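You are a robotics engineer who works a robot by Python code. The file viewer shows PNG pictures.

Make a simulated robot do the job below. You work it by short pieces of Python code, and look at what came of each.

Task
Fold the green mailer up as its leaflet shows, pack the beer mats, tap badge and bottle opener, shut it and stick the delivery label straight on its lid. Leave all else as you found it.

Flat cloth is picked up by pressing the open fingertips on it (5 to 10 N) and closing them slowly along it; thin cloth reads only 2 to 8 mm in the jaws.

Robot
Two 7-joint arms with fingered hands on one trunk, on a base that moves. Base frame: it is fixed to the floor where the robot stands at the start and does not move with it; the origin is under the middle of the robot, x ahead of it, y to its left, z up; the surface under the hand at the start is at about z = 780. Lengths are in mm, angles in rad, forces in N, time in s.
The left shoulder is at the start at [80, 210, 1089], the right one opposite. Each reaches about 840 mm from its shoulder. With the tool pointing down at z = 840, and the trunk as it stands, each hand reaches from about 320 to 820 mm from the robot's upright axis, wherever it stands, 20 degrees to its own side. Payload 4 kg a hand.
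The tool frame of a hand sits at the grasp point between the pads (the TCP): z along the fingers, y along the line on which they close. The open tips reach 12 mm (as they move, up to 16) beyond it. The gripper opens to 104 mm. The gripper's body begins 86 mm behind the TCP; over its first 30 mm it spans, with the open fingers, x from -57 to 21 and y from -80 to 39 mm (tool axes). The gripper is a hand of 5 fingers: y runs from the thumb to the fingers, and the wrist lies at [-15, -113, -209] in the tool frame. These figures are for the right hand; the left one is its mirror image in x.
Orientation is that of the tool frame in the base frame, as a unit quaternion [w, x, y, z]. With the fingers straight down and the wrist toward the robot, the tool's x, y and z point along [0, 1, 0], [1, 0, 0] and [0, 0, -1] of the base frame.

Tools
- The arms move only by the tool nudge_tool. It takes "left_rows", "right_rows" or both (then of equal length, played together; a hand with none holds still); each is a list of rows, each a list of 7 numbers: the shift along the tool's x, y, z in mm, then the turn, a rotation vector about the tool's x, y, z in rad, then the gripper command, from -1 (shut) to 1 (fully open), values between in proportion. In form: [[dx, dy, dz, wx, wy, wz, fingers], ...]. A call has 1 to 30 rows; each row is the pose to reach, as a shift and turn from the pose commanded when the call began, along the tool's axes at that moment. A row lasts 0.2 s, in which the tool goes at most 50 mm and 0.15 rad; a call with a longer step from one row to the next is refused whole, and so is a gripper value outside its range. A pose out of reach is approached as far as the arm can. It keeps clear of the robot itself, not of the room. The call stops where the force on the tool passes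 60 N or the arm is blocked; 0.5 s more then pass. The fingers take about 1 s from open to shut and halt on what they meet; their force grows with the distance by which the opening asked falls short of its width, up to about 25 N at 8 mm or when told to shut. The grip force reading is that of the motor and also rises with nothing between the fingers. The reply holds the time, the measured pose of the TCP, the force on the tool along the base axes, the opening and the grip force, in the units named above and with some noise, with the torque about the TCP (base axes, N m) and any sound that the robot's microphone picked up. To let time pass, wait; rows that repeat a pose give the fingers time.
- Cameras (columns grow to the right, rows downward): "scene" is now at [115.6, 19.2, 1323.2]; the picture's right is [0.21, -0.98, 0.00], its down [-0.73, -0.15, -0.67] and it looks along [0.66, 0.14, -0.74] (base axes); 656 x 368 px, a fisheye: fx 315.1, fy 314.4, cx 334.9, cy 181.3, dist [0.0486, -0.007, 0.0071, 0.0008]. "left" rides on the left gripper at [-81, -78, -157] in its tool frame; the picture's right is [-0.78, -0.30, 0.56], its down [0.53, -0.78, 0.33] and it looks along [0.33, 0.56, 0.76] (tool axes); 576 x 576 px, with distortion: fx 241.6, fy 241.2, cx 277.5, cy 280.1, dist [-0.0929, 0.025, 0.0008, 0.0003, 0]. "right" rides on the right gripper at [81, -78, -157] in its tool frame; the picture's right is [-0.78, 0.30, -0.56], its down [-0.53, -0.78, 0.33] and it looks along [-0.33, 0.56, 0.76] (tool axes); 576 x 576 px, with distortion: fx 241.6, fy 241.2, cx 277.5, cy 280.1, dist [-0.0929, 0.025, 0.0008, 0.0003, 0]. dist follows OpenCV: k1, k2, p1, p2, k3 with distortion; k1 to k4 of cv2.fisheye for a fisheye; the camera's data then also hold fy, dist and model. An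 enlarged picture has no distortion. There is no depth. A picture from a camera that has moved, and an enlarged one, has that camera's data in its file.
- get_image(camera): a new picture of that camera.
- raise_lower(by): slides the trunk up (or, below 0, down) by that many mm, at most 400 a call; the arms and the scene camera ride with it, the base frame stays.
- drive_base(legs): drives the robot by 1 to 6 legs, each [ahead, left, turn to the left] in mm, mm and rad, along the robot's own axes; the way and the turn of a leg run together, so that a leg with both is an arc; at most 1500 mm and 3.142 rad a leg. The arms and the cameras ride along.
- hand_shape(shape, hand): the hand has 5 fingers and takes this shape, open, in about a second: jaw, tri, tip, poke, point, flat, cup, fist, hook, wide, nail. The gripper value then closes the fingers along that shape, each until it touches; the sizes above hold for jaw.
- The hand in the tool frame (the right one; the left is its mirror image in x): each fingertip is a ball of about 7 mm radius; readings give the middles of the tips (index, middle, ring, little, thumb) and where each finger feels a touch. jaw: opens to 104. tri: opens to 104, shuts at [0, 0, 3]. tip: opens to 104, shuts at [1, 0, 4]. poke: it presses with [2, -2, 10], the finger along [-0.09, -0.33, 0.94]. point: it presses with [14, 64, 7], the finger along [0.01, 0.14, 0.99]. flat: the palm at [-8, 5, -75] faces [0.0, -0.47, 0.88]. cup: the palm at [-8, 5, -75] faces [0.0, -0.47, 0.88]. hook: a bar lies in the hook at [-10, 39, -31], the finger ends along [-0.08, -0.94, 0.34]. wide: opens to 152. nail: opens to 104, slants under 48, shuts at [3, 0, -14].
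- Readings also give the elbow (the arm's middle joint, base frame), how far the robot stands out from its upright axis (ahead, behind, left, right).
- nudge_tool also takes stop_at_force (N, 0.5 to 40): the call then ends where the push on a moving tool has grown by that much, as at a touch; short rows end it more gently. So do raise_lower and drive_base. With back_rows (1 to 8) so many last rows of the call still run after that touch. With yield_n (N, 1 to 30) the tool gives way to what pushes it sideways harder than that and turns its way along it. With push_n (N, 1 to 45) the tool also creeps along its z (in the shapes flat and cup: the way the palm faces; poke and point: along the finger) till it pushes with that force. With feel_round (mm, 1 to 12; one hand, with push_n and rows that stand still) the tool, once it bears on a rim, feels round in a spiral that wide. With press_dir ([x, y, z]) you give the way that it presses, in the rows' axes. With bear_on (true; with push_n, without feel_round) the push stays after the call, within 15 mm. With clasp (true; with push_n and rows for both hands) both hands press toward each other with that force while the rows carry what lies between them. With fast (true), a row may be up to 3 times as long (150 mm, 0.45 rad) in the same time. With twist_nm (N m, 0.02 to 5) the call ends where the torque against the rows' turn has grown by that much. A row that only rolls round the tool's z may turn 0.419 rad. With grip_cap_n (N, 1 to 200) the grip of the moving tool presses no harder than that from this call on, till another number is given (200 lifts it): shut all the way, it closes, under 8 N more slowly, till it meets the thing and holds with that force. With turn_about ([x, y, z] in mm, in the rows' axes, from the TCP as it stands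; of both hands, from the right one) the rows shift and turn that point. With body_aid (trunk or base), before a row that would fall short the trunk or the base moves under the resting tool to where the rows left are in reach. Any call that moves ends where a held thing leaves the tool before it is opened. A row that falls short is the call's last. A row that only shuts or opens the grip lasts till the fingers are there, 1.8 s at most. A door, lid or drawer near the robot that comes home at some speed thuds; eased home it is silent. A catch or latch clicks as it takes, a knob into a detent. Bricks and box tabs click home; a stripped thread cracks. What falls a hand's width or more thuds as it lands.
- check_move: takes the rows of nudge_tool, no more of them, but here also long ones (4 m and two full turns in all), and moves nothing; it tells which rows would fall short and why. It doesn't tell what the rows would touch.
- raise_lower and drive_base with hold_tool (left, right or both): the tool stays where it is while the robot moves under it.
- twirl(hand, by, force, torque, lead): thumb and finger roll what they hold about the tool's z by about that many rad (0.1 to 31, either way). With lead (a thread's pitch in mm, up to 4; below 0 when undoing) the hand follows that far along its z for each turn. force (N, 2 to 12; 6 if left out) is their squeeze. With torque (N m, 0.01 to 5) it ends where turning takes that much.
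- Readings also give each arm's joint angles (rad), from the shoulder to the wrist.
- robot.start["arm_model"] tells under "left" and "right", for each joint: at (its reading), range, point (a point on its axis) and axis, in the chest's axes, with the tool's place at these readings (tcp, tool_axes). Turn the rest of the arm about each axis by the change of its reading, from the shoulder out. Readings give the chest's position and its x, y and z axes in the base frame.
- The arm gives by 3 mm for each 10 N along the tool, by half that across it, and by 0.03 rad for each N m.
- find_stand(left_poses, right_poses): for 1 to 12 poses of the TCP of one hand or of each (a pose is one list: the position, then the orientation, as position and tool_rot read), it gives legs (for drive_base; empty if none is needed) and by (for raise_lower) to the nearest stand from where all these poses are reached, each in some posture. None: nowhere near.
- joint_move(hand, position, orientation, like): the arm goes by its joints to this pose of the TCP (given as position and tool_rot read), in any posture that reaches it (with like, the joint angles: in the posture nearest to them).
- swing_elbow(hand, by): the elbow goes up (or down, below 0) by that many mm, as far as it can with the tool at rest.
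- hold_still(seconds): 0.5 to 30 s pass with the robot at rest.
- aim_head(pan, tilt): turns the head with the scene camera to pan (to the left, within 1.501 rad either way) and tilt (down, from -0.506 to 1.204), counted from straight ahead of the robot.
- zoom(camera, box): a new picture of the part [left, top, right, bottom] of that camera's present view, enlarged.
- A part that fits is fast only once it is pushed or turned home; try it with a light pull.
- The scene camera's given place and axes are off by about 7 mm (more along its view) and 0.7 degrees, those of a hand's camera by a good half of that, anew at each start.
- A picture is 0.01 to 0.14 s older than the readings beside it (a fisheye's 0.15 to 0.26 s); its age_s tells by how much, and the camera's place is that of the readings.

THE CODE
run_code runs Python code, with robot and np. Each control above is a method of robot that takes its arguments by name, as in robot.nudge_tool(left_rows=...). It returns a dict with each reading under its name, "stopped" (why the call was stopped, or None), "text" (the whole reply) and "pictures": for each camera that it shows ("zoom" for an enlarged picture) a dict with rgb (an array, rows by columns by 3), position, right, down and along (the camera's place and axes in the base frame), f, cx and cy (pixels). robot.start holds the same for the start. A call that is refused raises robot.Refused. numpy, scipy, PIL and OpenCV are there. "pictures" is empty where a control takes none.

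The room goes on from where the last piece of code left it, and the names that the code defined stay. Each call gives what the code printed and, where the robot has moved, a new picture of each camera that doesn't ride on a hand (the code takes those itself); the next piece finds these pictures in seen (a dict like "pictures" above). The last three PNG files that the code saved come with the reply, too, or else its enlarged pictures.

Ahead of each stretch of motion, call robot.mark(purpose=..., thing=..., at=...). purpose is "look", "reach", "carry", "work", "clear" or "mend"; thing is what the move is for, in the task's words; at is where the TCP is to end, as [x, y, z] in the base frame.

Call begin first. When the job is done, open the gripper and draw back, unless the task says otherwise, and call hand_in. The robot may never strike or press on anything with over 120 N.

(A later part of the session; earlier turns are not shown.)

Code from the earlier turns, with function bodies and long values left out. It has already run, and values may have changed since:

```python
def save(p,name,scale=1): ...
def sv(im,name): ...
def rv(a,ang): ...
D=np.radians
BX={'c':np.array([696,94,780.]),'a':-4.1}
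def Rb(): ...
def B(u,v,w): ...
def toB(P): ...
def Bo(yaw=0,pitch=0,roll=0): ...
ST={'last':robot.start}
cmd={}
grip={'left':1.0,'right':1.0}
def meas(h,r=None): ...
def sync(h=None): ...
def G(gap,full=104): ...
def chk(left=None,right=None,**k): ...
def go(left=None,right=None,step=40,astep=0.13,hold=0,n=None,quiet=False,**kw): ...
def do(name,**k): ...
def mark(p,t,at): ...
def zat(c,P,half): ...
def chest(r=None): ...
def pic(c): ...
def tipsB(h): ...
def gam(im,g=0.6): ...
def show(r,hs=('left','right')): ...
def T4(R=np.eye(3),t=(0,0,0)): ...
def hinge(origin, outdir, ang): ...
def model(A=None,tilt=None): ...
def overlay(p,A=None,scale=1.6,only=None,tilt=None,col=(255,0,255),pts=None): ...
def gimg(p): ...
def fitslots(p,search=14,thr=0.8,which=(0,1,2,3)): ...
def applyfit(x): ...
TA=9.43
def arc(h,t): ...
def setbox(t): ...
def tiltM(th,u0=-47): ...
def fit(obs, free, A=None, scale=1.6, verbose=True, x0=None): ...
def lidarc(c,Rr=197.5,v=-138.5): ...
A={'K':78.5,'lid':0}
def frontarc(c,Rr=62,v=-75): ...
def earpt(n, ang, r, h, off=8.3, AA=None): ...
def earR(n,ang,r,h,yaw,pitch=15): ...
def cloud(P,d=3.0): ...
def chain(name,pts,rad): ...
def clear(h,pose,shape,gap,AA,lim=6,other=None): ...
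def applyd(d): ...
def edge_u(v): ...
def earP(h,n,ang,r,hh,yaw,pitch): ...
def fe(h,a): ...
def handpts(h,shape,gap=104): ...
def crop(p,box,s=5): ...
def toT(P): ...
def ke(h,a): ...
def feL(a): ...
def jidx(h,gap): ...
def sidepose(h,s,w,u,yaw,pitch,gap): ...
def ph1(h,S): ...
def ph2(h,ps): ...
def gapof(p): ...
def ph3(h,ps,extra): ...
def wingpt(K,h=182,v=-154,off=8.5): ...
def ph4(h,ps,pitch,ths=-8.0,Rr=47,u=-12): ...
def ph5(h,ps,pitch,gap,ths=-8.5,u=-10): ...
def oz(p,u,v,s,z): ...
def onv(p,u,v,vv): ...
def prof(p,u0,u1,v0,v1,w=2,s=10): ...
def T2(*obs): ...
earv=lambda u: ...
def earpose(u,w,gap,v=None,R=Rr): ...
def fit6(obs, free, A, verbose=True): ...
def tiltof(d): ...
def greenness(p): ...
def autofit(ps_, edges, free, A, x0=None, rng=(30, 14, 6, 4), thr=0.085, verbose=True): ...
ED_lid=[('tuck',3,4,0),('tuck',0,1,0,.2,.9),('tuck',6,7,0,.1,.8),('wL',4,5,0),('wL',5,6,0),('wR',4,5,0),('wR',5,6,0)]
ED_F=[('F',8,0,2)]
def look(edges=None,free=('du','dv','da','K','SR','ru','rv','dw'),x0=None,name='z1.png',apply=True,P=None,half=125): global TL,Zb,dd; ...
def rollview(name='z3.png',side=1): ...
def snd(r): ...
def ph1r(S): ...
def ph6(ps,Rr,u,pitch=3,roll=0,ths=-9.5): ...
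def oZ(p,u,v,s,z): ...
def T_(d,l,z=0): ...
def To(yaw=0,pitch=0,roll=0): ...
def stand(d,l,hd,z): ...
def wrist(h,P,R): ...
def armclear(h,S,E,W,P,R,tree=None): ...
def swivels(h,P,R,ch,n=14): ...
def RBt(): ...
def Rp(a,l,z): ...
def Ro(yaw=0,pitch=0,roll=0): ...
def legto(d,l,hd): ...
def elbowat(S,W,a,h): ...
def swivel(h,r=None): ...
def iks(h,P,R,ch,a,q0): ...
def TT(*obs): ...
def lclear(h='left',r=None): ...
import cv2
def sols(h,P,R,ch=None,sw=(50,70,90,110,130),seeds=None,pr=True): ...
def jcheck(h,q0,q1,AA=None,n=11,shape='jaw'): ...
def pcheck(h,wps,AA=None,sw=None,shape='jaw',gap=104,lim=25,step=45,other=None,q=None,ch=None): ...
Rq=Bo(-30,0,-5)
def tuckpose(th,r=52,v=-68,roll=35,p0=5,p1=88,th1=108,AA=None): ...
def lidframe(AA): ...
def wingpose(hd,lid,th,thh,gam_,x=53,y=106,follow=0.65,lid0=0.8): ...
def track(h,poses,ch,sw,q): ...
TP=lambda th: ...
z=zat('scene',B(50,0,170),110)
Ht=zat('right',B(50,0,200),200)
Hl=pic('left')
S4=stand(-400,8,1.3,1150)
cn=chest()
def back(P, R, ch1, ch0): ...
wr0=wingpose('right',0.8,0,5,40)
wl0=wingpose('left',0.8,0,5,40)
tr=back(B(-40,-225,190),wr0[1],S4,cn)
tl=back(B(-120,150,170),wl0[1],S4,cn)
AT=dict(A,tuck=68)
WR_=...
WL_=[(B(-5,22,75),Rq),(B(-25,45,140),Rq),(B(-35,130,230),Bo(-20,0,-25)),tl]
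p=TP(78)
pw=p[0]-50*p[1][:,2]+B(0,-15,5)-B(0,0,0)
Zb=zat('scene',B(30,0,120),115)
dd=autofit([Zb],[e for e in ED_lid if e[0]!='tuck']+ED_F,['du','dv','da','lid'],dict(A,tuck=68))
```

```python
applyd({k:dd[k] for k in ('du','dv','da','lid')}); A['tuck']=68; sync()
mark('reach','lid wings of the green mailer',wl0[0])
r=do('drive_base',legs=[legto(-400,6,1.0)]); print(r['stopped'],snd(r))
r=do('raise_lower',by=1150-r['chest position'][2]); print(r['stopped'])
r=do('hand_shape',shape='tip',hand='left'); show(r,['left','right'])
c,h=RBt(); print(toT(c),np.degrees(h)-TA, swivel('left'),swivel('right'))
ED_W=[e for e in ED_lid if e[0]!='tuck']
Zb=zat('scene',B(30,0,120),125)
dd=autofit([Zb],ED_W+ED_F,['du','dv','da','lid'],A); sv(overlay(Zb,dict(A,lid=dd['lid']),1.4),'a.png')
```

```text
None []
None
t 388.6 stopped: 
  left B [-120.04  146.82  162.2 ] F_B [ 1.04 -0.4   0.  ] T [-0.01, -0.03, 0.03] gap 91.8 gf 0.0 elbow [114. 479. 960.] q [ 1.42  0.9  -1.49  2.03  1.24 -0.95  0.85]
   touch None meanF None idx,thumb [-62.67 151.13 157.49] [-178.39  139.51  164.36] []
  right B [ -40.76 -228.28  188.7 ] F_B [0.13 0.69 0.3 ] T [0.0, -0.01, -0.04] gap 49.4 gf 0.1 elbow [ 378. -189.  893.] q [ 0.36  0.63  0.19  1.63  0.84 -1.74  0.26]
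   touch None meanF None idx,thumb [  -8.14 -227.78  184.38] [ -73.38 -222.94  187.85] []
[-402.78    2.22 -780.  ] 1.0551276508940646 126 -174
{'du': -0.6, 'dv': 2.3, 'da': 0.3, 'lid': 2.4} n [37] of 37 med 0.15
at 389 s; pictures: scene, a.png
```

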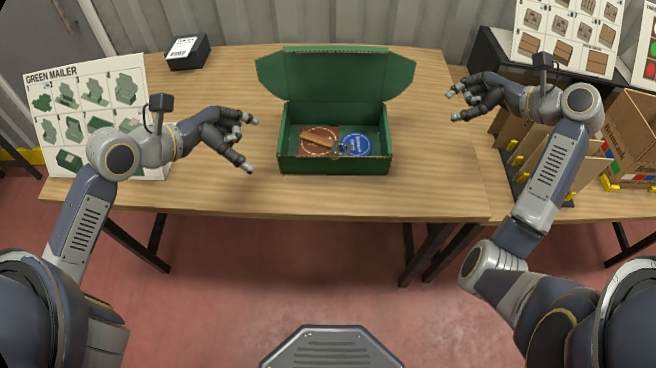

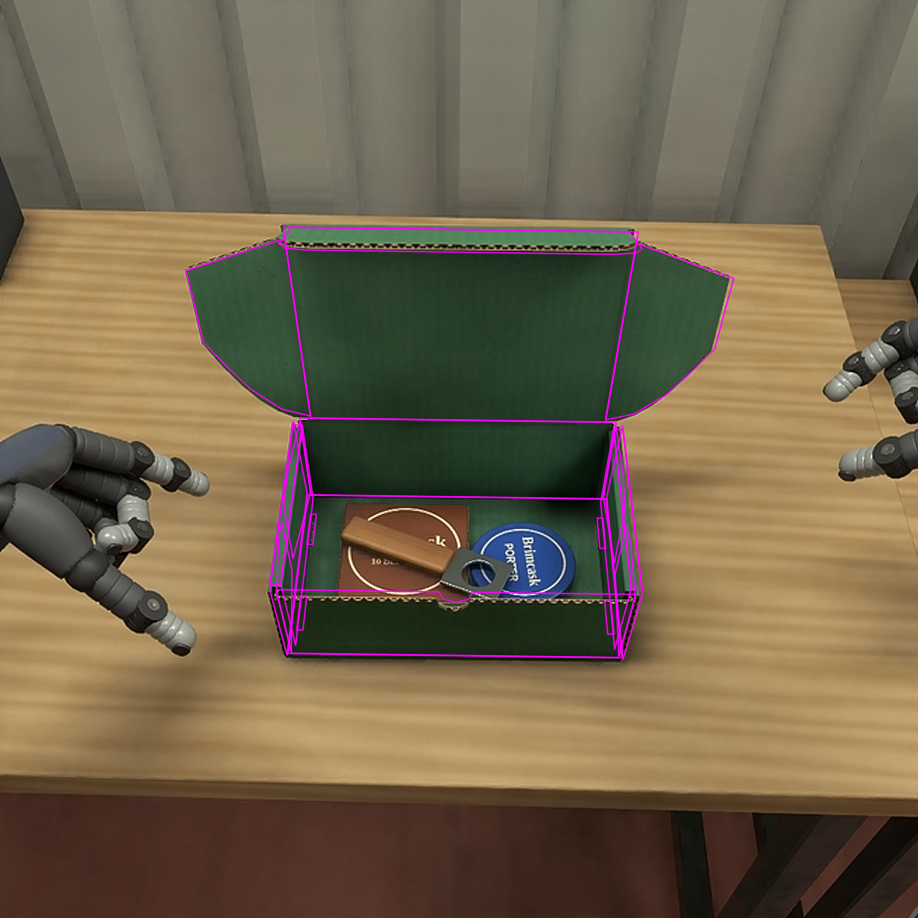

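```python
applyd(dd); L0=A['lid']
WPo=lambda h,lid,th,thh: wingpose(h,lid,th,thh,40,x=52,y=105,follow=0.55,lid0=L0)
thh=lambda th: 4+54*th/97
W0={h:WPo(h,L0,0,4) for h in ('left','right')}
APP={}
for h,s in (('left',1),('right',-1)):
    P,R=W0[h]; pre=P-45*R[:,2]
    APP[h]=[(B(20,s*222,205),R,G(48)),(pre+B(-8,s*6,0)-B(0,0,0),R,G(46)),(P-22*R[:,2],R,G(42)),(P,R,G(30))]
    print(h); pcheck(h,APP[h],shape='tip',gap=44,lim=10,sw=(135 if h=='left' else 170))
FOLD={h:[WPo(h,L0,t,thh(t)) for t in np.linspace(0,97,11)[1:]] for h in W0}
TILT={h:[WPo(h,l,97,58) for l in np.linspace(L0,47,7)[1:]] for h in W0}
chk(left=APP['left']+FOLD['left']+TILT['left'],right=APP['right']+FOLD['right']+TILT['right'])
```

```text
left
[-86. 163. 173.] [ 1.29  0.81 -1.25  1.9   1.26 -1.09  0.72] 1 [342, 209, 152] fa/lid 277 
[-53. 182. 183.] [ 1.18  0.87 -1.15  1.76  1.32 -1.1   0.65] 1 [322, 180, 124] fa/lid 270 
[-20. 200. 193.] [ 1.09  0.93 -1.06  1.61  1.38 -1.11  0.57] 0 [307, 152, 99] fa/lid 267 
[ 13. 218. 203.] [ 1.    1.   -0.99  1.45  1.44 -1.11  0.49] 0 [291, 125, 73] fa/lid 261 
[ 49. 211. 209.] [ 0.88  1.06 -0.94  1.3   1.45 -1.09  0.46] 0 [271, 98, 69] fa/lid 238 
[ 77. 192. 207.] [ 0.78  1.09 -0.92  1.19  1.43 -1.06  0.45] 0 [254, 79, 69] fa/lid 209 
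[ 83. 162. 184.] [ 0.72  1.04 -0.94  1.19  1.38 -0.99  0.48] 0 [243, 79, 79] fa/lid 173 mid/wL:10
right
[   0. -224.  200.] [ 0.61  0.74 -0.26  1.48  1.03 -1.51  0.35] 0 [730, 736, 618] fa/lid 272 
[  41. -214.  208.] [ 0.52  0.84 -0.24  1.32  1.   -1.45  0.33] 0 [721, 727, 605] fa/lid 244 
[  76. -195.  209.] [ 0.44  0.91 -0.22  1.18  0.97 -1.38  0.31] 0 [709, 711, 585] fa/lid 213 
[  83. -162.  184.] [ 0.37  0.86 -0.23  1.18  0.93 -1.3   0.32] 0 [692, 680, 552] fa/lid 173 mid/wR:10
every row is in reach
left fingertips at the last pose, as now bent (base frame): [[643.0, 282.0, 910.0], [576.0, 239.0, 905.0], [565.0, 242.0, 891.0], [555.0, 245.0, 883.0], [606.0, 172.0, 886.0]]
right fingertips at the last pose, as now bent (base frame): [[686.0, 3.0, 903.0], [622.0, -3.0, 904.0], [612.0, -11.0, 892.0], [605.0, -17.0, 883.0], [644.0, 50.0, 890.0]]
at 389 s; pictures: scene
```

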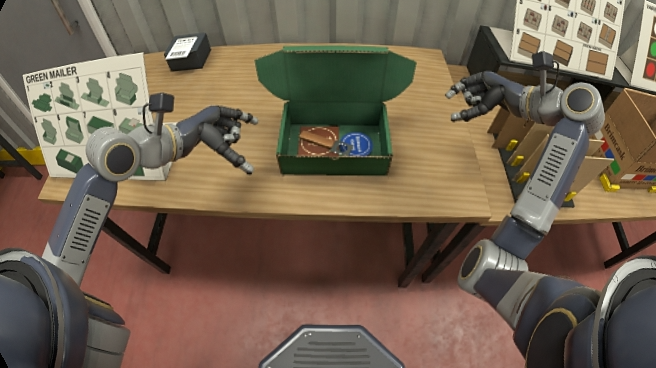

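```python
r=go(left=APP['left'][:3],right=APP['right'][:3],step=34,quiet=True)
r=go(left=APP['left'][3:],right=APP['right'][3:],n=2)
a_=overlay(zat('left',W0['left'][0],130),A,1.2); b_=overlay(zat('right',W0['right'][0],130),A,1.2); sv(np.hstack([a_,b_]),'a.png')
Zb=zat('scene',B(30,0,120),140); sv(overlay(Zb,A,1.4),'b.png')
```

```text
t 392.6 stopped: 
  left B [ 84.09 161.44 184.7 ] F_B [ 0.31  0.04 -0.1 ] T [-0.01, 0.03, -0.01] gap 30.8 gf 0.0 elbow [ 276.  483. 1020.] q [ 0.79  1.16 -1.17  1.21  1.54 -0.86  0.52]
   touch None meanF None idx,thumb [104.46 159.26 182.03] [ 63.82 158.65 184.09] []
  right B [  84.62 -162.02  183.6 ] F_B [ 0.22 -0.45  0.3 ] T [0.01, 0.0, 0.01] gap 33.8 gf 7.6 elbow [ 437. -163.  936.] q [ 0.18  0.85  0.11  1.19  0.74 -1.41  0.22]
   touch None meanF None idx,thumb [ 103.6  -160.04  182.55] [  64.   -158.76  183.77] []
at 393 s; pictures: scene, a.png, b.png
```

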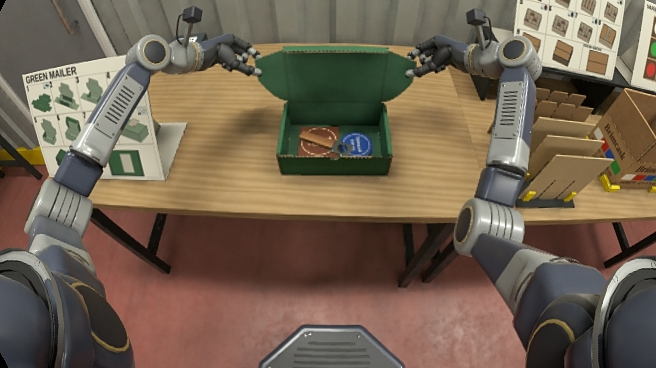

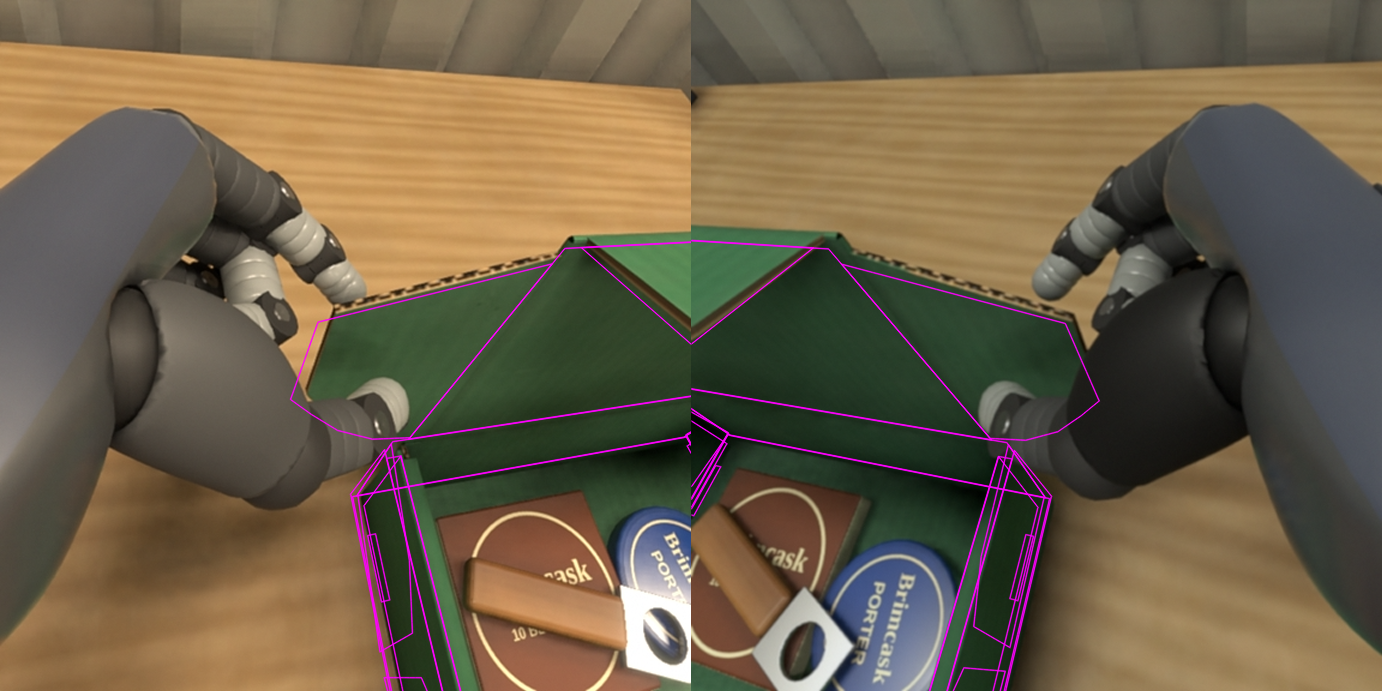

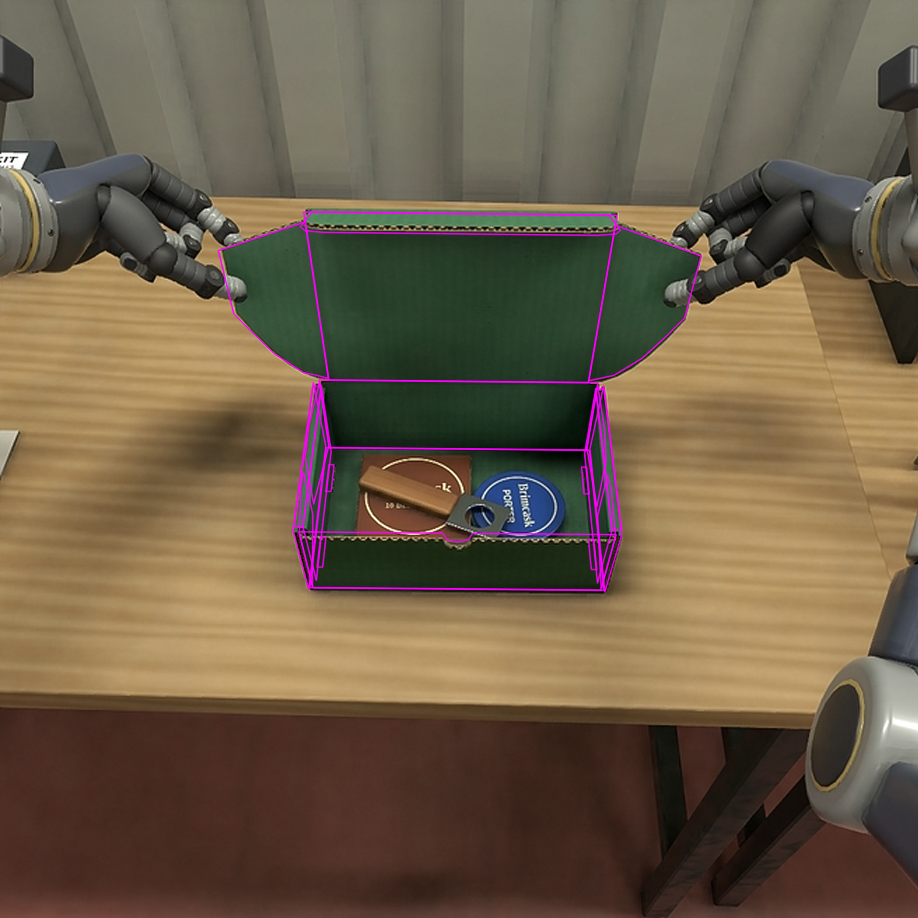

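```python
Hl=zat('left',B(60,90,150),170); Hr=zat('right',B(60,-90,150),170)
EE=[('wL',4,5,0,0.5,0.95),('wL',5,6,2.5,0.4,0.9),('wR',5,6,2.5,0.4,0.9),('wR',4,5,0,0.6,0.95),('lid',1,2,2.5)]
print(ED_F)
for nm,ps_ in (('hands',[Hl,Hr]),('all',[Hl,Hr,Zb])):
    d2=autofit(ps_,EE+ED_F,['du','dv','lid'],A,rng=(20,10,6,4))
sv(np.hstack([overlay(Hl,A,1.2),overlay(Hr,A,1.2)]),'a.png')
print(tipsB('left') if 0 else '')
```

```text
[('F', 8, 0, 2)]
{'du': -22.8, 'dv': -3.0, 'lid': -7.7} n [22, 23] of 49 med 0.99
{'du': 0.2, 'dv': -1.0, 'lid': 2.0} n [21, 23, 47] of 49 med 0.23
at 393 s; pictures: a.png
```

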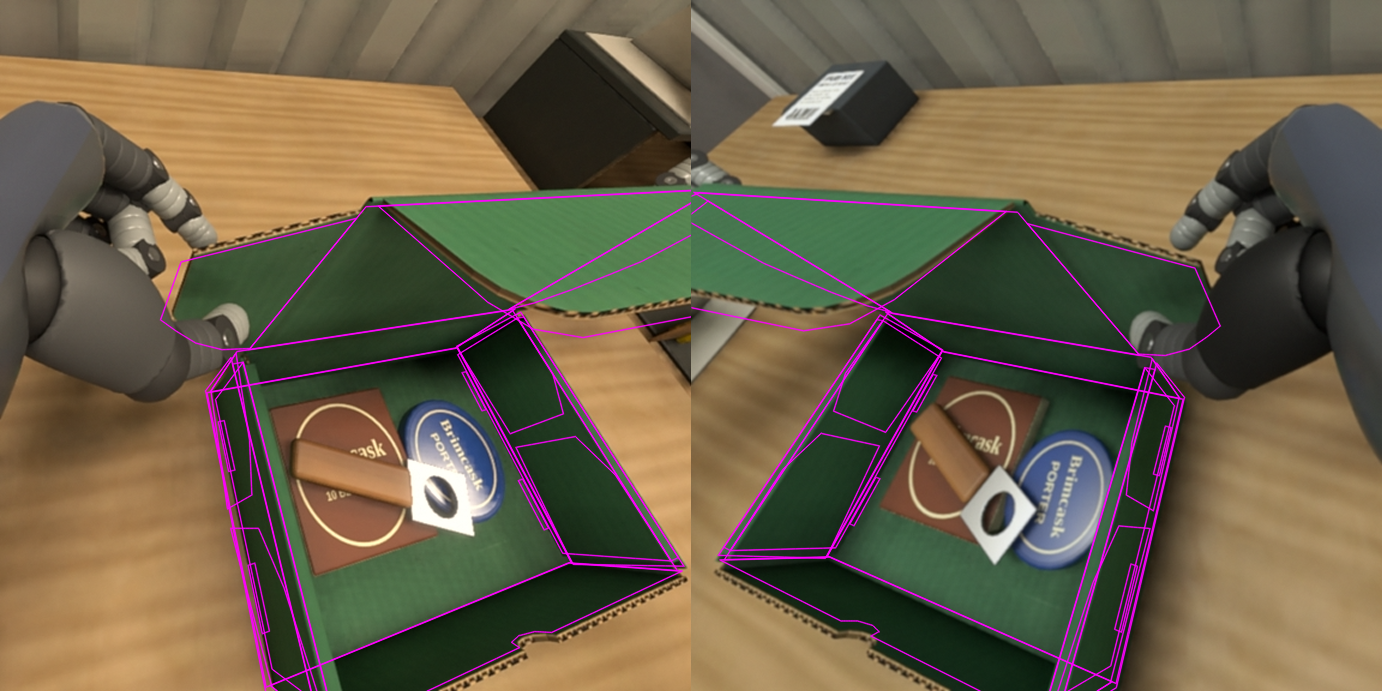

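```python
applyd({'du':0,'dv':-2.3,'da':0,'lid':1.8}); L0=A['lid']
W0={h:WPo(h,L0,0,4) for h in ('left','right')}
FOLD={h:[WPo(h,L0,t,thh(t))+(-1.0,) for t in np.linspace(0,97,11)[1:]] for h in W0}
r=go(left=[W0['left']+(G(12),),(None,None,-1.0)],right=[W0['right']+(G(12),),(None,None,-1.0)],n=3,hold=1,grip_cap_n=12)
if max(r['left_finger_gap'],r['right_finger_gap'])<5:
    mark('work','lid wings of the green mailer',FOLD['left'][-1][0])
    r=go(left=FOLD['left'][:5],right=FOLD['right'][:5],n=7)
Zb=zat('scene',B(30,0,120),140); sv(overlay(Zb,dict(A,wL=48,wR=48),1.4),'b.png')
```

```text
t 395.4 stopped: 
  left B [ 85.17 160.88 183.9 ] F_B [-0.13  1.45 -0.3 ] T [0.0, 0.01, 0.0] gap 1.6 gf 11.9 elbow [ 282.  482. 1026.] q [ 0.79  1.18 -1.18  1.2   1.55 -0.86  0.53]
   touch [[-1.6, -0.1, 3.0], None, None, None, [0.2, -3.2, 3.0]] meanF [ 0.15  0.65 -0.03] idx,thumb [ 90.43 156.95 182.35] [ 77.34 159.13 182.71] []
  right B [  84.9  -162.53  184.  ] F_B [ 0.18 -0.14  0.  ] T [0.01, 0.04, -0.01] gap 0.1 gf 12.1 elbow [ 432. -164.  939.] q [ 0.19  0.86  0.11  1.17  0.74 -1.42  0.22]
   touch [[2.8, -0.3, 4.8], None, None, None, [0.2, -2.9, 3.6]] meanF [-0.16 -0.32  0.05] idx,thumb [  90.74 -158.07  184.21] [  77.26 -159.67  183.03] []
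t 397.3 stopped: 
  left B [ 44.34 148.64 185.3 ] F_B [ 0.58  5.69 -0.5 ] T [0.02, -0.02, 0.07] gap 2.2 gf 11.7 elbow [ 249.  488. 1006.] q [ 0.9   1.09 -1.34  1.72  0.63 -0.94  1.66]
   touch [[-1.6, 2.2, 4.5], None, None, None, [0.9, -1.0, 1.0]] meanF None idx,thumb [ 51.67 149.45 183.62] [ 39.75 144.74 182.5 ] []
  right B [  44.32 -148.96  185.5 ] F_B [ 0.46 -5.59 -0.8 ] T [-0.03, 0.01, -0.06] gap 0.1 gf 11.7 elbow [ 362. -141.  882.] q [ 0.02  0.57  0.08  1.71  0.26 -1.31  0.82]
   touch [[3.0, 3.5, 5.2], None, None, None, [0.5, 0.2, 3.7]] meanF None idx,thumb [  53.41 -147.91  184.44] [  39.98 -144.35  184.46] []
at 397 s; pictures: scene, b.png
```

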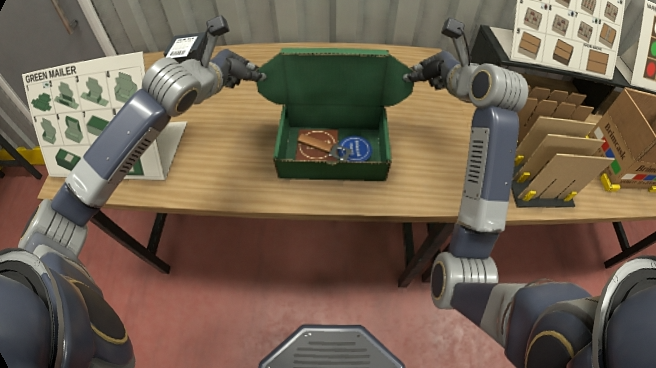

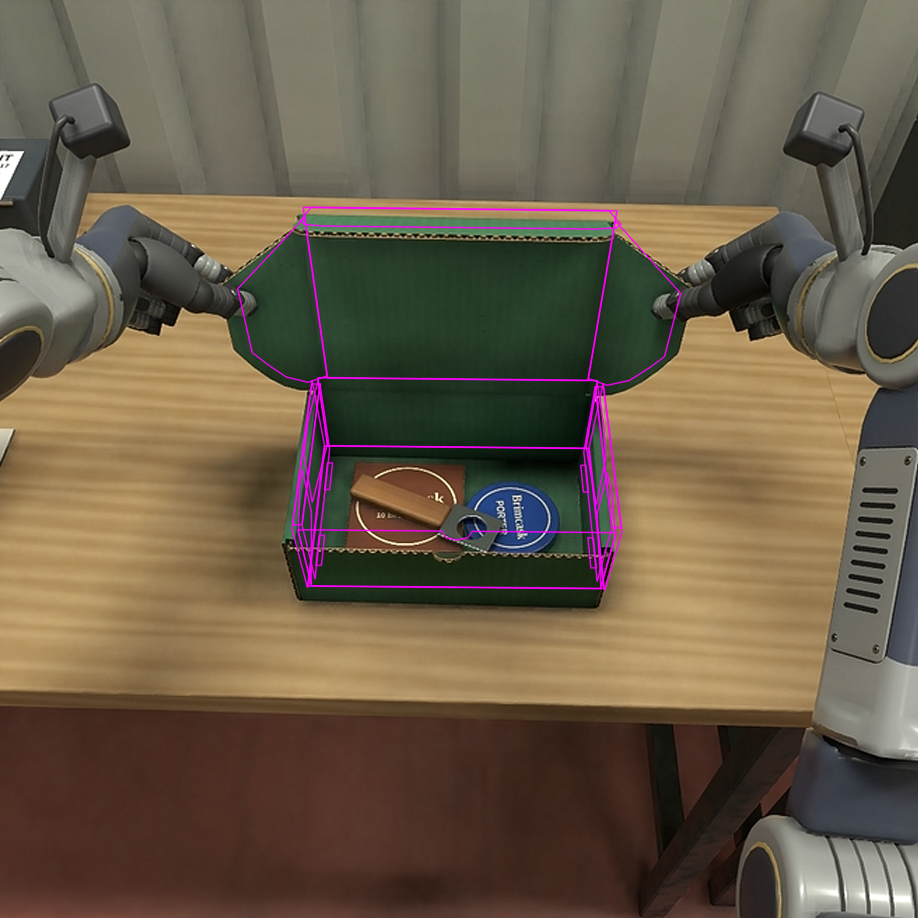

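```python
ED_W2=[('wL',5,6,0,0.5,0.95),('wR',5,6,0,0.5,0.95),('wL',2,3,0),('wR',2,3,0),('wL',1,2,0),('wR',1,2,0),('wL',3,4,0),('wR',3,4,0),('lid',1,2,2.5)]
print([toB(p).round(1) for p in model(A)['SL']],[toB(p).round(1) for p in model(A)['wL']])
dd=autofit([Zb],ED_W2+ED_F+[('SL',0,1,2.5)][:0],['du','dv','da','lid','wL','wR'],dict(A,wL=35,wR=35),x0={'du':-14,'dv':4})
keep=dict(BX); applyd(dd); sv(overlay(Zb,A,1.4),'b.png')
for h in ('left','right'):
    t=tipsB(h) if 0 else None
    P,R=meas(h); f=np.array(ST['last'][h+'_fingertips']); C=toB(P+R@((f[0]+f[4])/2)); hh,ey,en=lidframe(A); q=C-hh
    print(h,C,'y',q@ey,'n',q@en,'o',abs(C[1])-108,'x',np.hypot(q@en,abs(C[1])-108),'th',np.degrees(np.arctan2(q@en,abs(C[1])-108)))
```

```text
[array([ 78. , 119.2,   2. ]), array([ 78. , 120.5,  77.2]), array([-78. , 120.5,  77.2]), array([-78. , 119.2,   2. ])] [array([ 80.8, 108. ,  79.9]), array([ 80.9, 128. ,  85.9]), array([ 81.4, 148. , 103.9]), array([ 81.9, 163. , 125.9]), array([ 82.3, 173.5, 142.9]), array([ 83.6, 173.5, 196.8]), array([ 84.2, 108. , 219.8])]
{'du': -13.7, 'dv': 3.3, 'da': -1.1, 'lid': 1.6, 'wL': 33.9, 'wR': 19.9} n [60] of 61 med 0.11
left [ 56.64 144.91 183.06] y 104.46551756794247 n 27.028746113329955 o 36.905424646810076 x 45.74454595708898 th 36.21825221344788
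right [  63.25 -148.24  184.45] y 106.0344090244118 n 20.458257199686457 o 40.240742836261944 x 45.14263695956063 th 26.94862932905793
at 397 s; pictures: b.png
```

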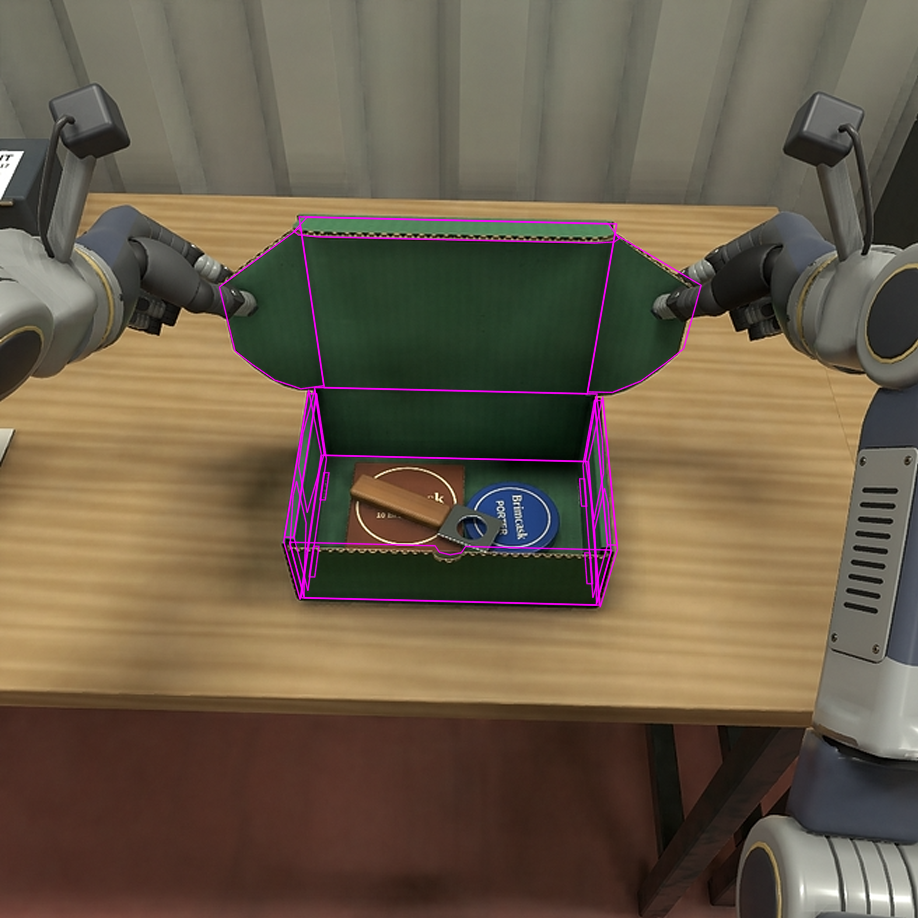

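```python
L0=A['lid']
WPo=lambda h,lid,th,thh,x=47.5,y=105: wingpose(h,lid,th,thh,40,x=x,y=y,follow=0.55,lid0=L0)
F2={h:[WPo(h,L0,t,hh_)+(-1.0,) for t,hh_ in ((54,39),(66,45),(78,51),(90,56),(101,60))] for h in ('left','right')}
r=go(left=F2['left'],right=F2['right'],n=8,hold=2)
def pinchstate():
    for h in ('left','right'):
        P,R=meas(h); f=np.array(ST['last'][h+'_fingertips']); C=toB(P+R@((f[0]+f[4])/2)); hh,ey,en=lidframe(A); q=C-hh
        print(h,C,'y %.1f n %.1f o %.1f x %.1f th %.1f'%(q@ey,q@en,abs(C[1])-108,np.hypot(q@en,abs(C[1])-108),np.degrees(np.arctan2(q@en,abs(C[1])-108))))
Zb=zat('scene',B(30,0,120),125); sv(np.hstack([overlay(Zb,dict(A,wL=95,wR=95),1.2),overlay(Zb,dict(A,wL=95,wR=95),1.2)*0+cv2.resize(np.asarray(Zb['rgb']).astype(np.uint8),None,fx=1.2,fy=1.2)[:787,:787]]),'b.png')
Hl=zat('left',B(40,40,130),190); Hr=zat('right',B(40,-40,130),190)
sv(np.hstack([overlay(Hl,dict(A,wL=95,wR=95),1.2),overlay(Hr,dict(A,wL=95,wR=95),1.2)]),'a.png'); pinchstate()
```

```text
t 400.1 stopped: 
  left B [ 36.15 104.34 187.9 ] F_B [-0.01  7.61  2.9 ] T [0.13, 0.02, 0.27] gap 1.2 gf 12.2 elbow [326. 426. 988.] q [ 0.51  1.03 -1.31  1.78  0.08 -1.59  2.28]
   touch [[-2.6, 3.9, 6.1], None, None, None, [-1.1, -9.2, -10.4]] meanF [-0.28  7.21  3.36] idx,thumb [ 42.15 108.67 186.28] [ 35.81  97.   189.07] []
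  right B [  34.56 -106.11  185.6 ] F_B [-1.67 -5.6   0.  ] T [-0.14, -0.04, -0.24] gap 0.1 gf 11.9 elbow [ 336. -101.  880.] q [-0.33  0.52 -0.05  1.79 -0.54 -1.45  1.59]
   touch [[3.9, 2.9, 6.6], None, None, None, [2.7, -6.2, -4.5]] meanF [-0.87 -5.61  0.39] idx,thumb [  41.81 -108.01  184.13] [ 35.82 -96.26 187.53] []
left [ 38.98 102.83 187.67] y 108.6 n 44.8 o -5.2 x 45.1 th 96.6
right [  38.82 -102.14  185.83] y 106.7 n 44.9 o -5.9 x 45.3 th 97.4
at 400 s; pictures: scene, b.png, a.png
```

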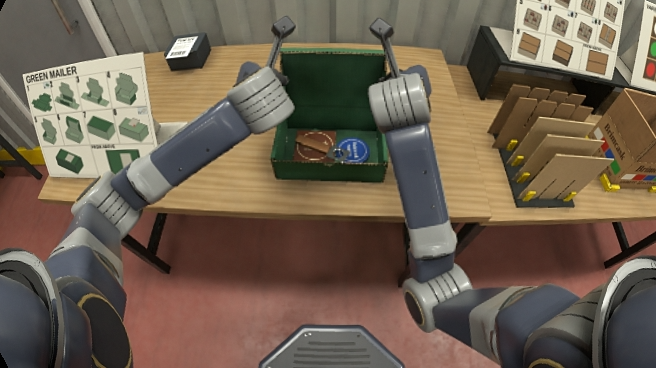

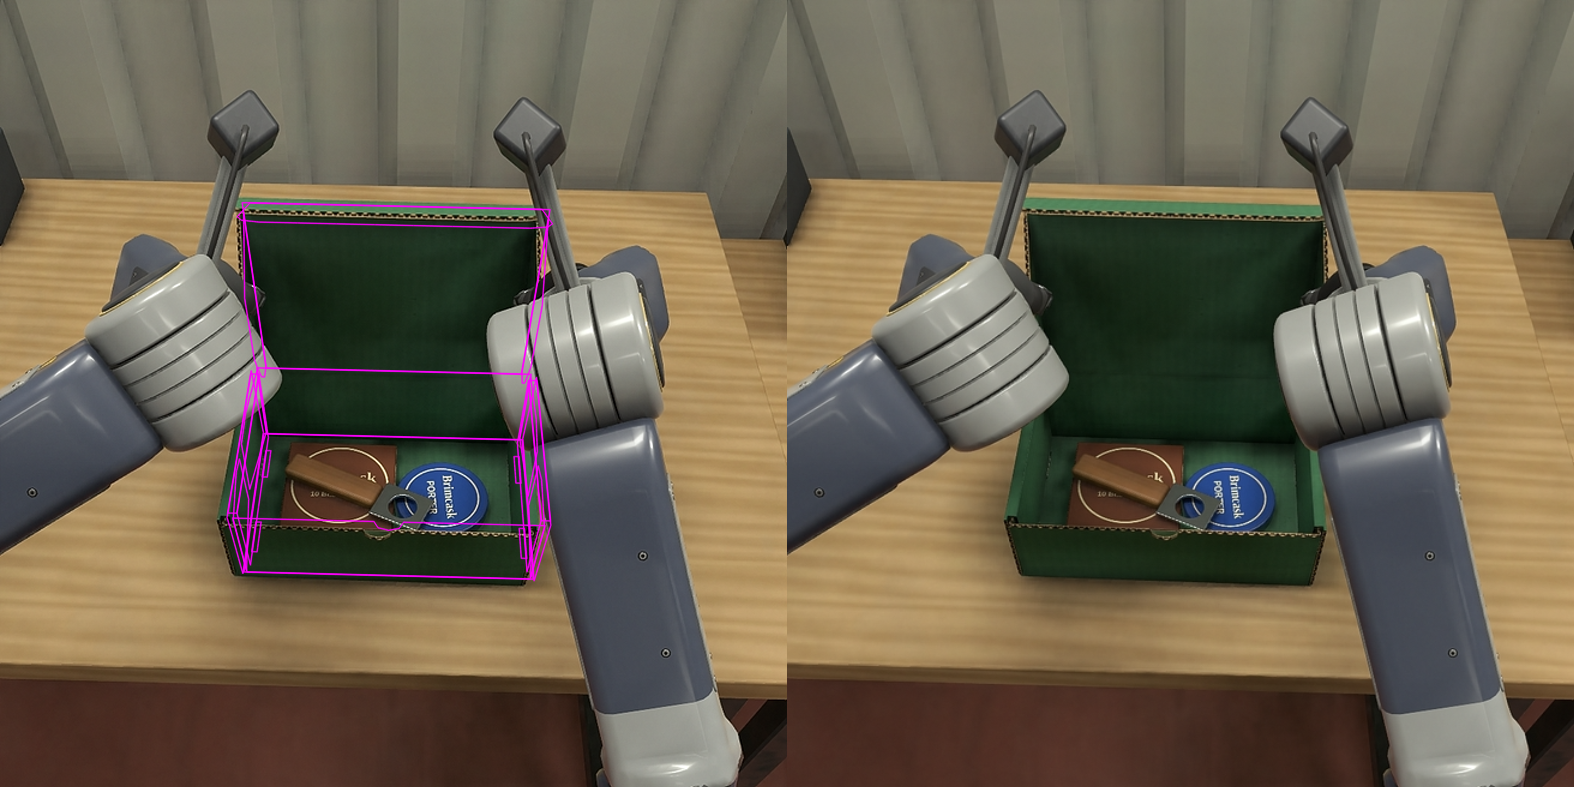

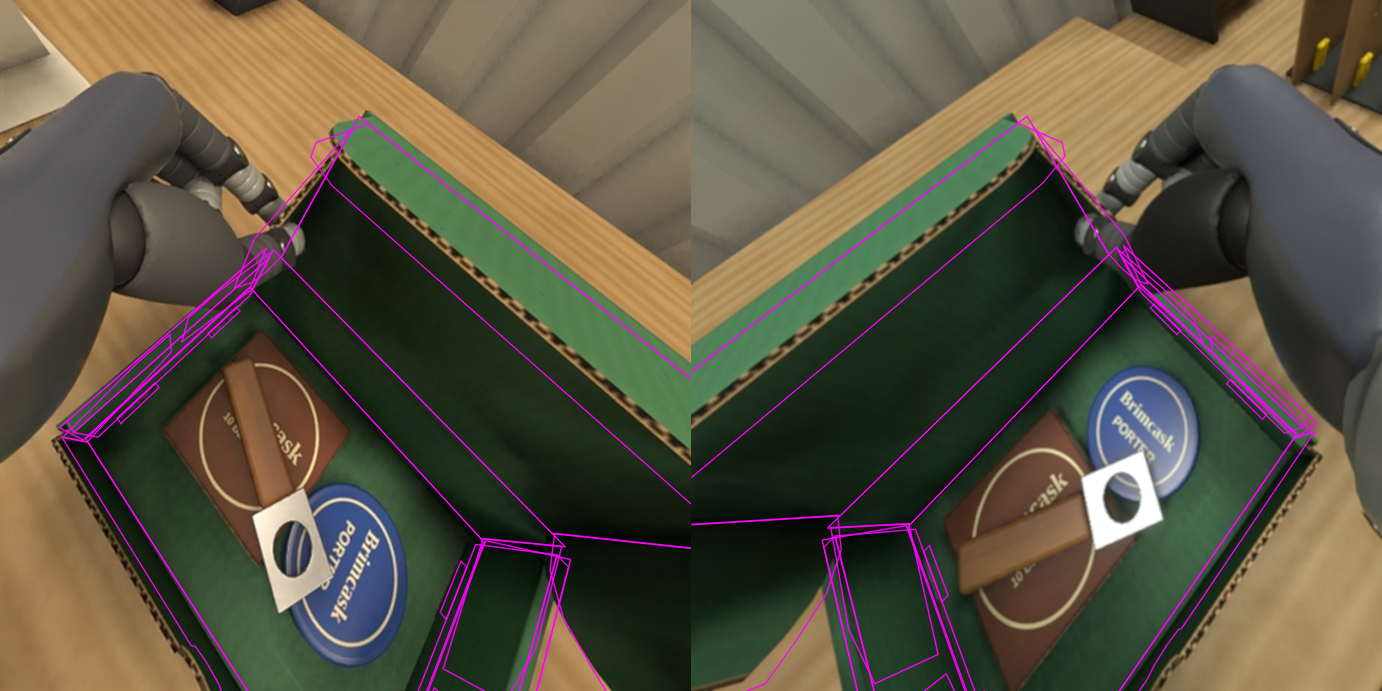

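```python
Hl2=zat('left',B(30,108,130),85); Hr2=zat('right',B(30,-108,130),85)
sv(np.hstack([gam(Hl2,0.6) if 0 else cv2.resize((255*(np.asarray(Hl2['rgb'])/255.)**0.65).astype(np.uint8),None,fx=1.3,fy=1.3,interpolation=cv2.INTER_CUBIC),cv2.resize((255*(np.asarray(Hr2['rgb'])/255.)**0.65).astype(np.uint8),None,fx=1.3,fy=1.3,interpolation=cv2.INTER_CUBIC)]),'a.png')
Zs=zat('scene',B(0,0,130),85); sv(cv2.resize((255*(np.asarray(Zs['rgb'])/255.)**0.65).astype(np.uint8),None,fx=1.6,fy=1.6,interpolation=cv2.INTER_CUBIC),'b.png')
print(toB(Hl2['position']),toB(Hr2['position']),toB(Zs['position']))
```

```text
[-52.65  65.74 349.38] [-62.66 -71.43 351.85] [-462.09   -8.05  581.98]
at 400 s; pictures: a.png, b.png
```

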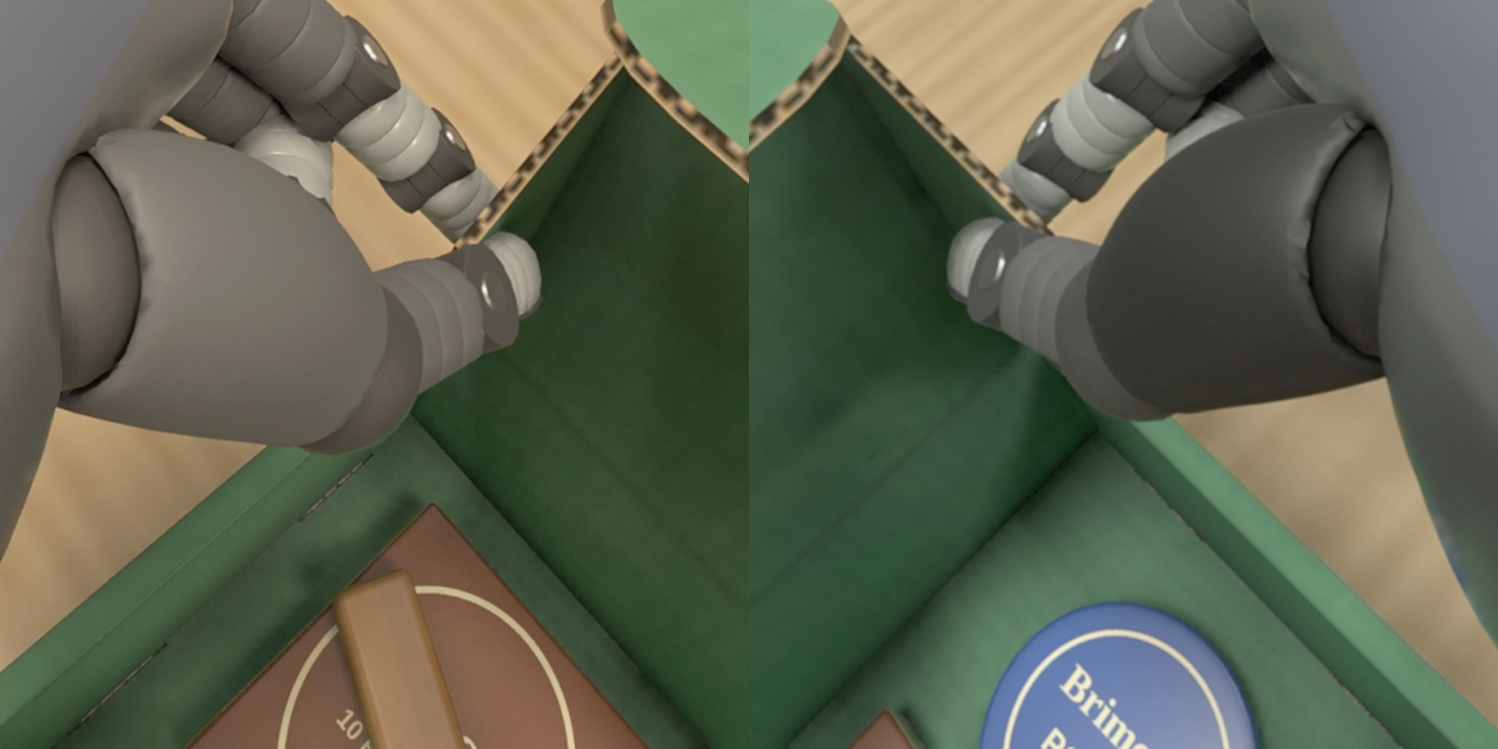

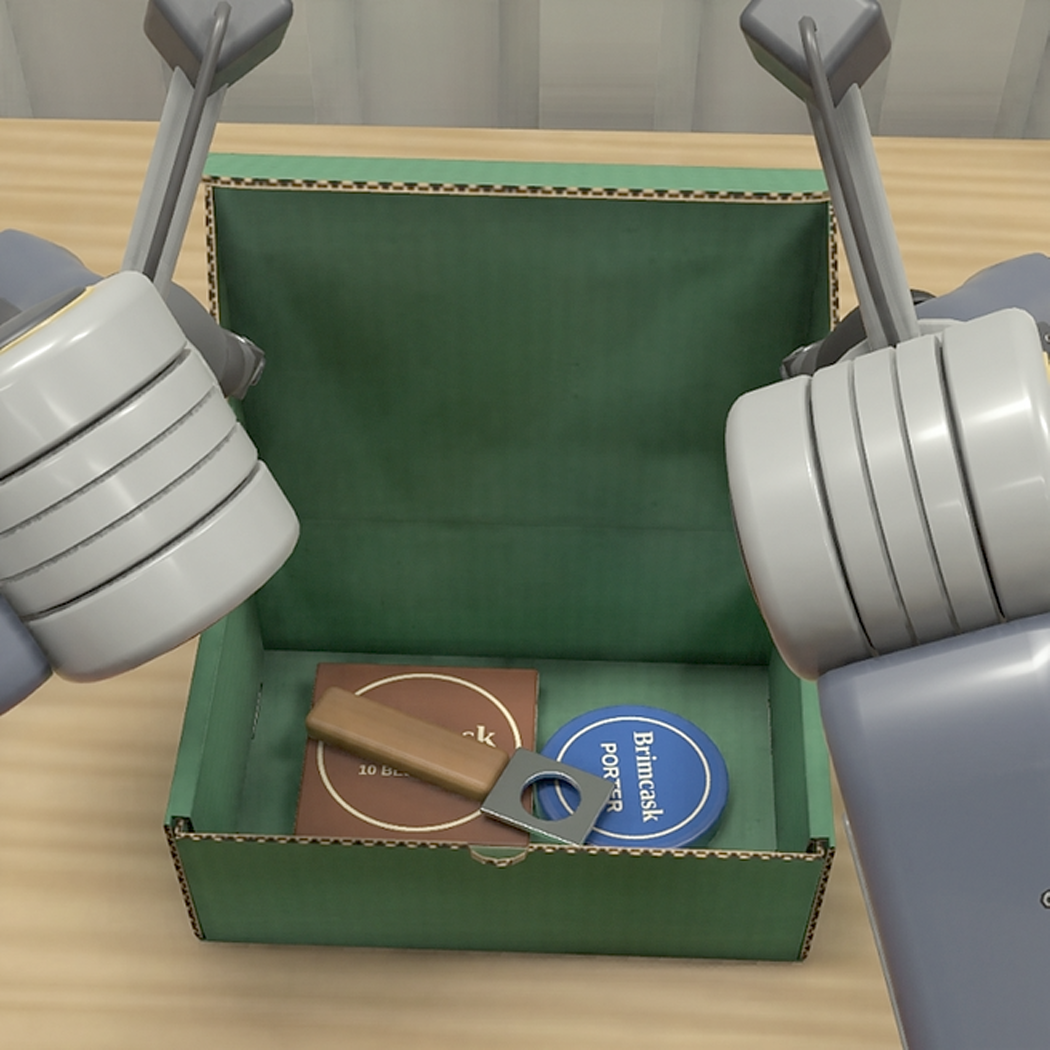

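```python
f_=lambda p,u,v,s,w: toB(oZ(p,u,v,s,780+w)).round(1)
print('front bottom',f_(Zs,199,938,1.6,1),f_(Zs,804,961,1.6,1),'back inner',f_(Zs,264,651,1.6,2.5),f_(Zs,770,667,1.6,2.5))
print('scene wall inner L',f_(Zs,192,812,1.6,80),f_(Zs,224,620,1.6,80),'R',f_(Zs,810,842,1.6,80),f_(Zs,801,680,1.6,80))
print('scene wall outer L',f_(Zs,166,812,1.6,80),'R',f_(Zs,833,835,1.6,80),'front top',f_(Zs,250,840,1.6,78),f_(Zs,750,853,1.6,78))
print('scene wing L',f_(Zs,209,200,1.6,215),f_(Zs,213,300,1.6,201),'R',f_(Zs,833,210,1.6,215),f_(Zs,836,320,1.6,199))
print('Lcam wing',f_(Hl2,618,60,1.3,214),f_(Hl2,460,240,1.3,197),'wall in',f_(Hl2,0,727,1.3,80),f_(Hl2,308,450,1.3,80),'out',f_(Hl2,0,678,1.3,80),f_(Hl2,268,447,1.3,80))
print('Rcam wing',f_(Hr2,104,42,1.3,214),f_(Hr2,301,230,1.3,197),'wall in',f_(Hr2,381,422,1.3,80),f_(Hr2,729,749,1.3,80),'out',f_(Hr2,421,418,1.3,80),f_(Hr2,749,715,1.3,80))
```

```text
front bottom [-79.  126.2   1. ] [ -82.8 -111.5    1. ] back inner [ 71.8 116.5   2.5] [  69.6 -105.6    2.5]
scene wall inner L [-77.4 117.3  80. ] [ 16.  116.9  80. ] R [ -84.  -102.6   80. ] [  -7.7 -104.    80. ]
scene wall outer L [-77.7 126.5  80. ] R [ -80.7 -111.    80. ] front top [-87.7  95.7  78. ] [-88.  -81.4  78. ]
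scene wing L [ 82.5 111.6 215. ] [ 47.5 108.  201. ] R [  84.8 -102.   215. ] [  47.2 -102.8  199. ]
Lcam wing [ 70.  104.5 214. ] [ 30.  101.7 197. ] wall in [-65.5 112.4  80. ] [ 19.  112.6  80. ] out [-60.9 120.3  80. ] [ 12. 120.  80.]
Rcam wing [  79.3 -104.4  214. ] [  28.7 -105.8  197. ] wall in [  36.9 -106.5   80. ] [ -67.1 -108.2   80. ] out [  29.7 -114.7   80. ] [ -66.6 -116.3   80. ]
at 400 s; pictures: none, as the robot has not moved
```

```python
applyd({'du':-3.5,'dv':4.5,'da':-0.6}); A.update(F=85.5,wL=95,wR=90,tuck=65)
eu,ev,ew=Rb().T
def rotabout(pose,ax,ang,C,fo=1.0,tl=(0,0,3)):
    P,R=pose; Q=P+R@np.array(tl,float); Q2=C+rv(ax,D(ang))@(Q-C); R2=rv(ax,D(ang*fo))@R; return Q2-R2@np.array(tl,float),R2
HG=B(*lidframe(A)[0])
base={}
for h,s,dv_ in (('left',1,1.5),('right',-1,3.0)):
    P,R=cmd[h]; Q=P+R@np.array([0,0,3.]); p=rotabout((P,R),ew,s*7,Q); base[h]=(p[0]+ev*dv_,p[1])
tp=lambda h,a: rotabout(base[h],ev,-a,HG,0.55)
for a in (0,15,30,45):
    AA=dict(A,lid=A['lid']+a,wL=96,wR=96); print(a,toB(tp('left',a)[0]).round(0),toB(tp('right',a)[0]).round(0),clear('right',tp('right',a),'tip',2,AA,lim=10,other=('left',tp('left',a),'tip',2)),'|',clear('left',tp('left',a),'tip',2,AA,lim=10), toB(wrist('left',*tp('left',a))).round(0),toB(wrist('right',*tp('right',a))).round(0))
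chk(left=[tp('left',a) for a in (0,10,20,30,45)],right=[tp('right',a) for a in (0,10,20,30,45)])
```

```text
0 [ 38.  98. 185.] [  40. -102.  185.] idx/wR:-6 mid/wR:5 th/wR:3 | idx/wL:-6 mid/wL:4 th/wL:6 [-159.   59.  314.] [-157.  -67.  314.]
15 [ 12.  98. 171.] [  14. -102.  172.] idx/wR:-6 mid/wR:5 th/wR:3 | idx/wL:-7 mid/wL:3 th/wL:6 [-201.   59.  270.] [-200.  -67.  270.]
30 [-10.  98. 150.] [  -8. -102.  151.] idx/wR:-6 mid/wR:6 th/wR:3 | idx/wL:-6 mid/wL:4 th/wL:6 [-235.   59.  218.] [-234.  -67.  218.]
45 [-25.  98. 125.] [ -24. -102.  126.] idx/wR:-6 mid/wR:7 th/wR:3 | idx/wL:-6 mid/wL:5 th/wL:6 [-258.   59.  159.] [-257.  -67.  160.]
every row is in reach
left fingertips at the last pose, as now bent (base frame): [[619.0, 233.0, 905.0], [555.0, 236.0, 914.0], [544.0, 238.0, 901.0], [536.0, 240.0, 891.0], [615.0, 220.0, 905.0]]
right fingertips at the last pose, as now bent (base frame): [[656.0, 28.0, 908.0], [596.0, 3.0, 916.0], [586.0, -4.0, 902.0], [578.0, -8.0, 892.0], [647.0, 39.0, 908.0]]
at 400 s; pictures: scene
```

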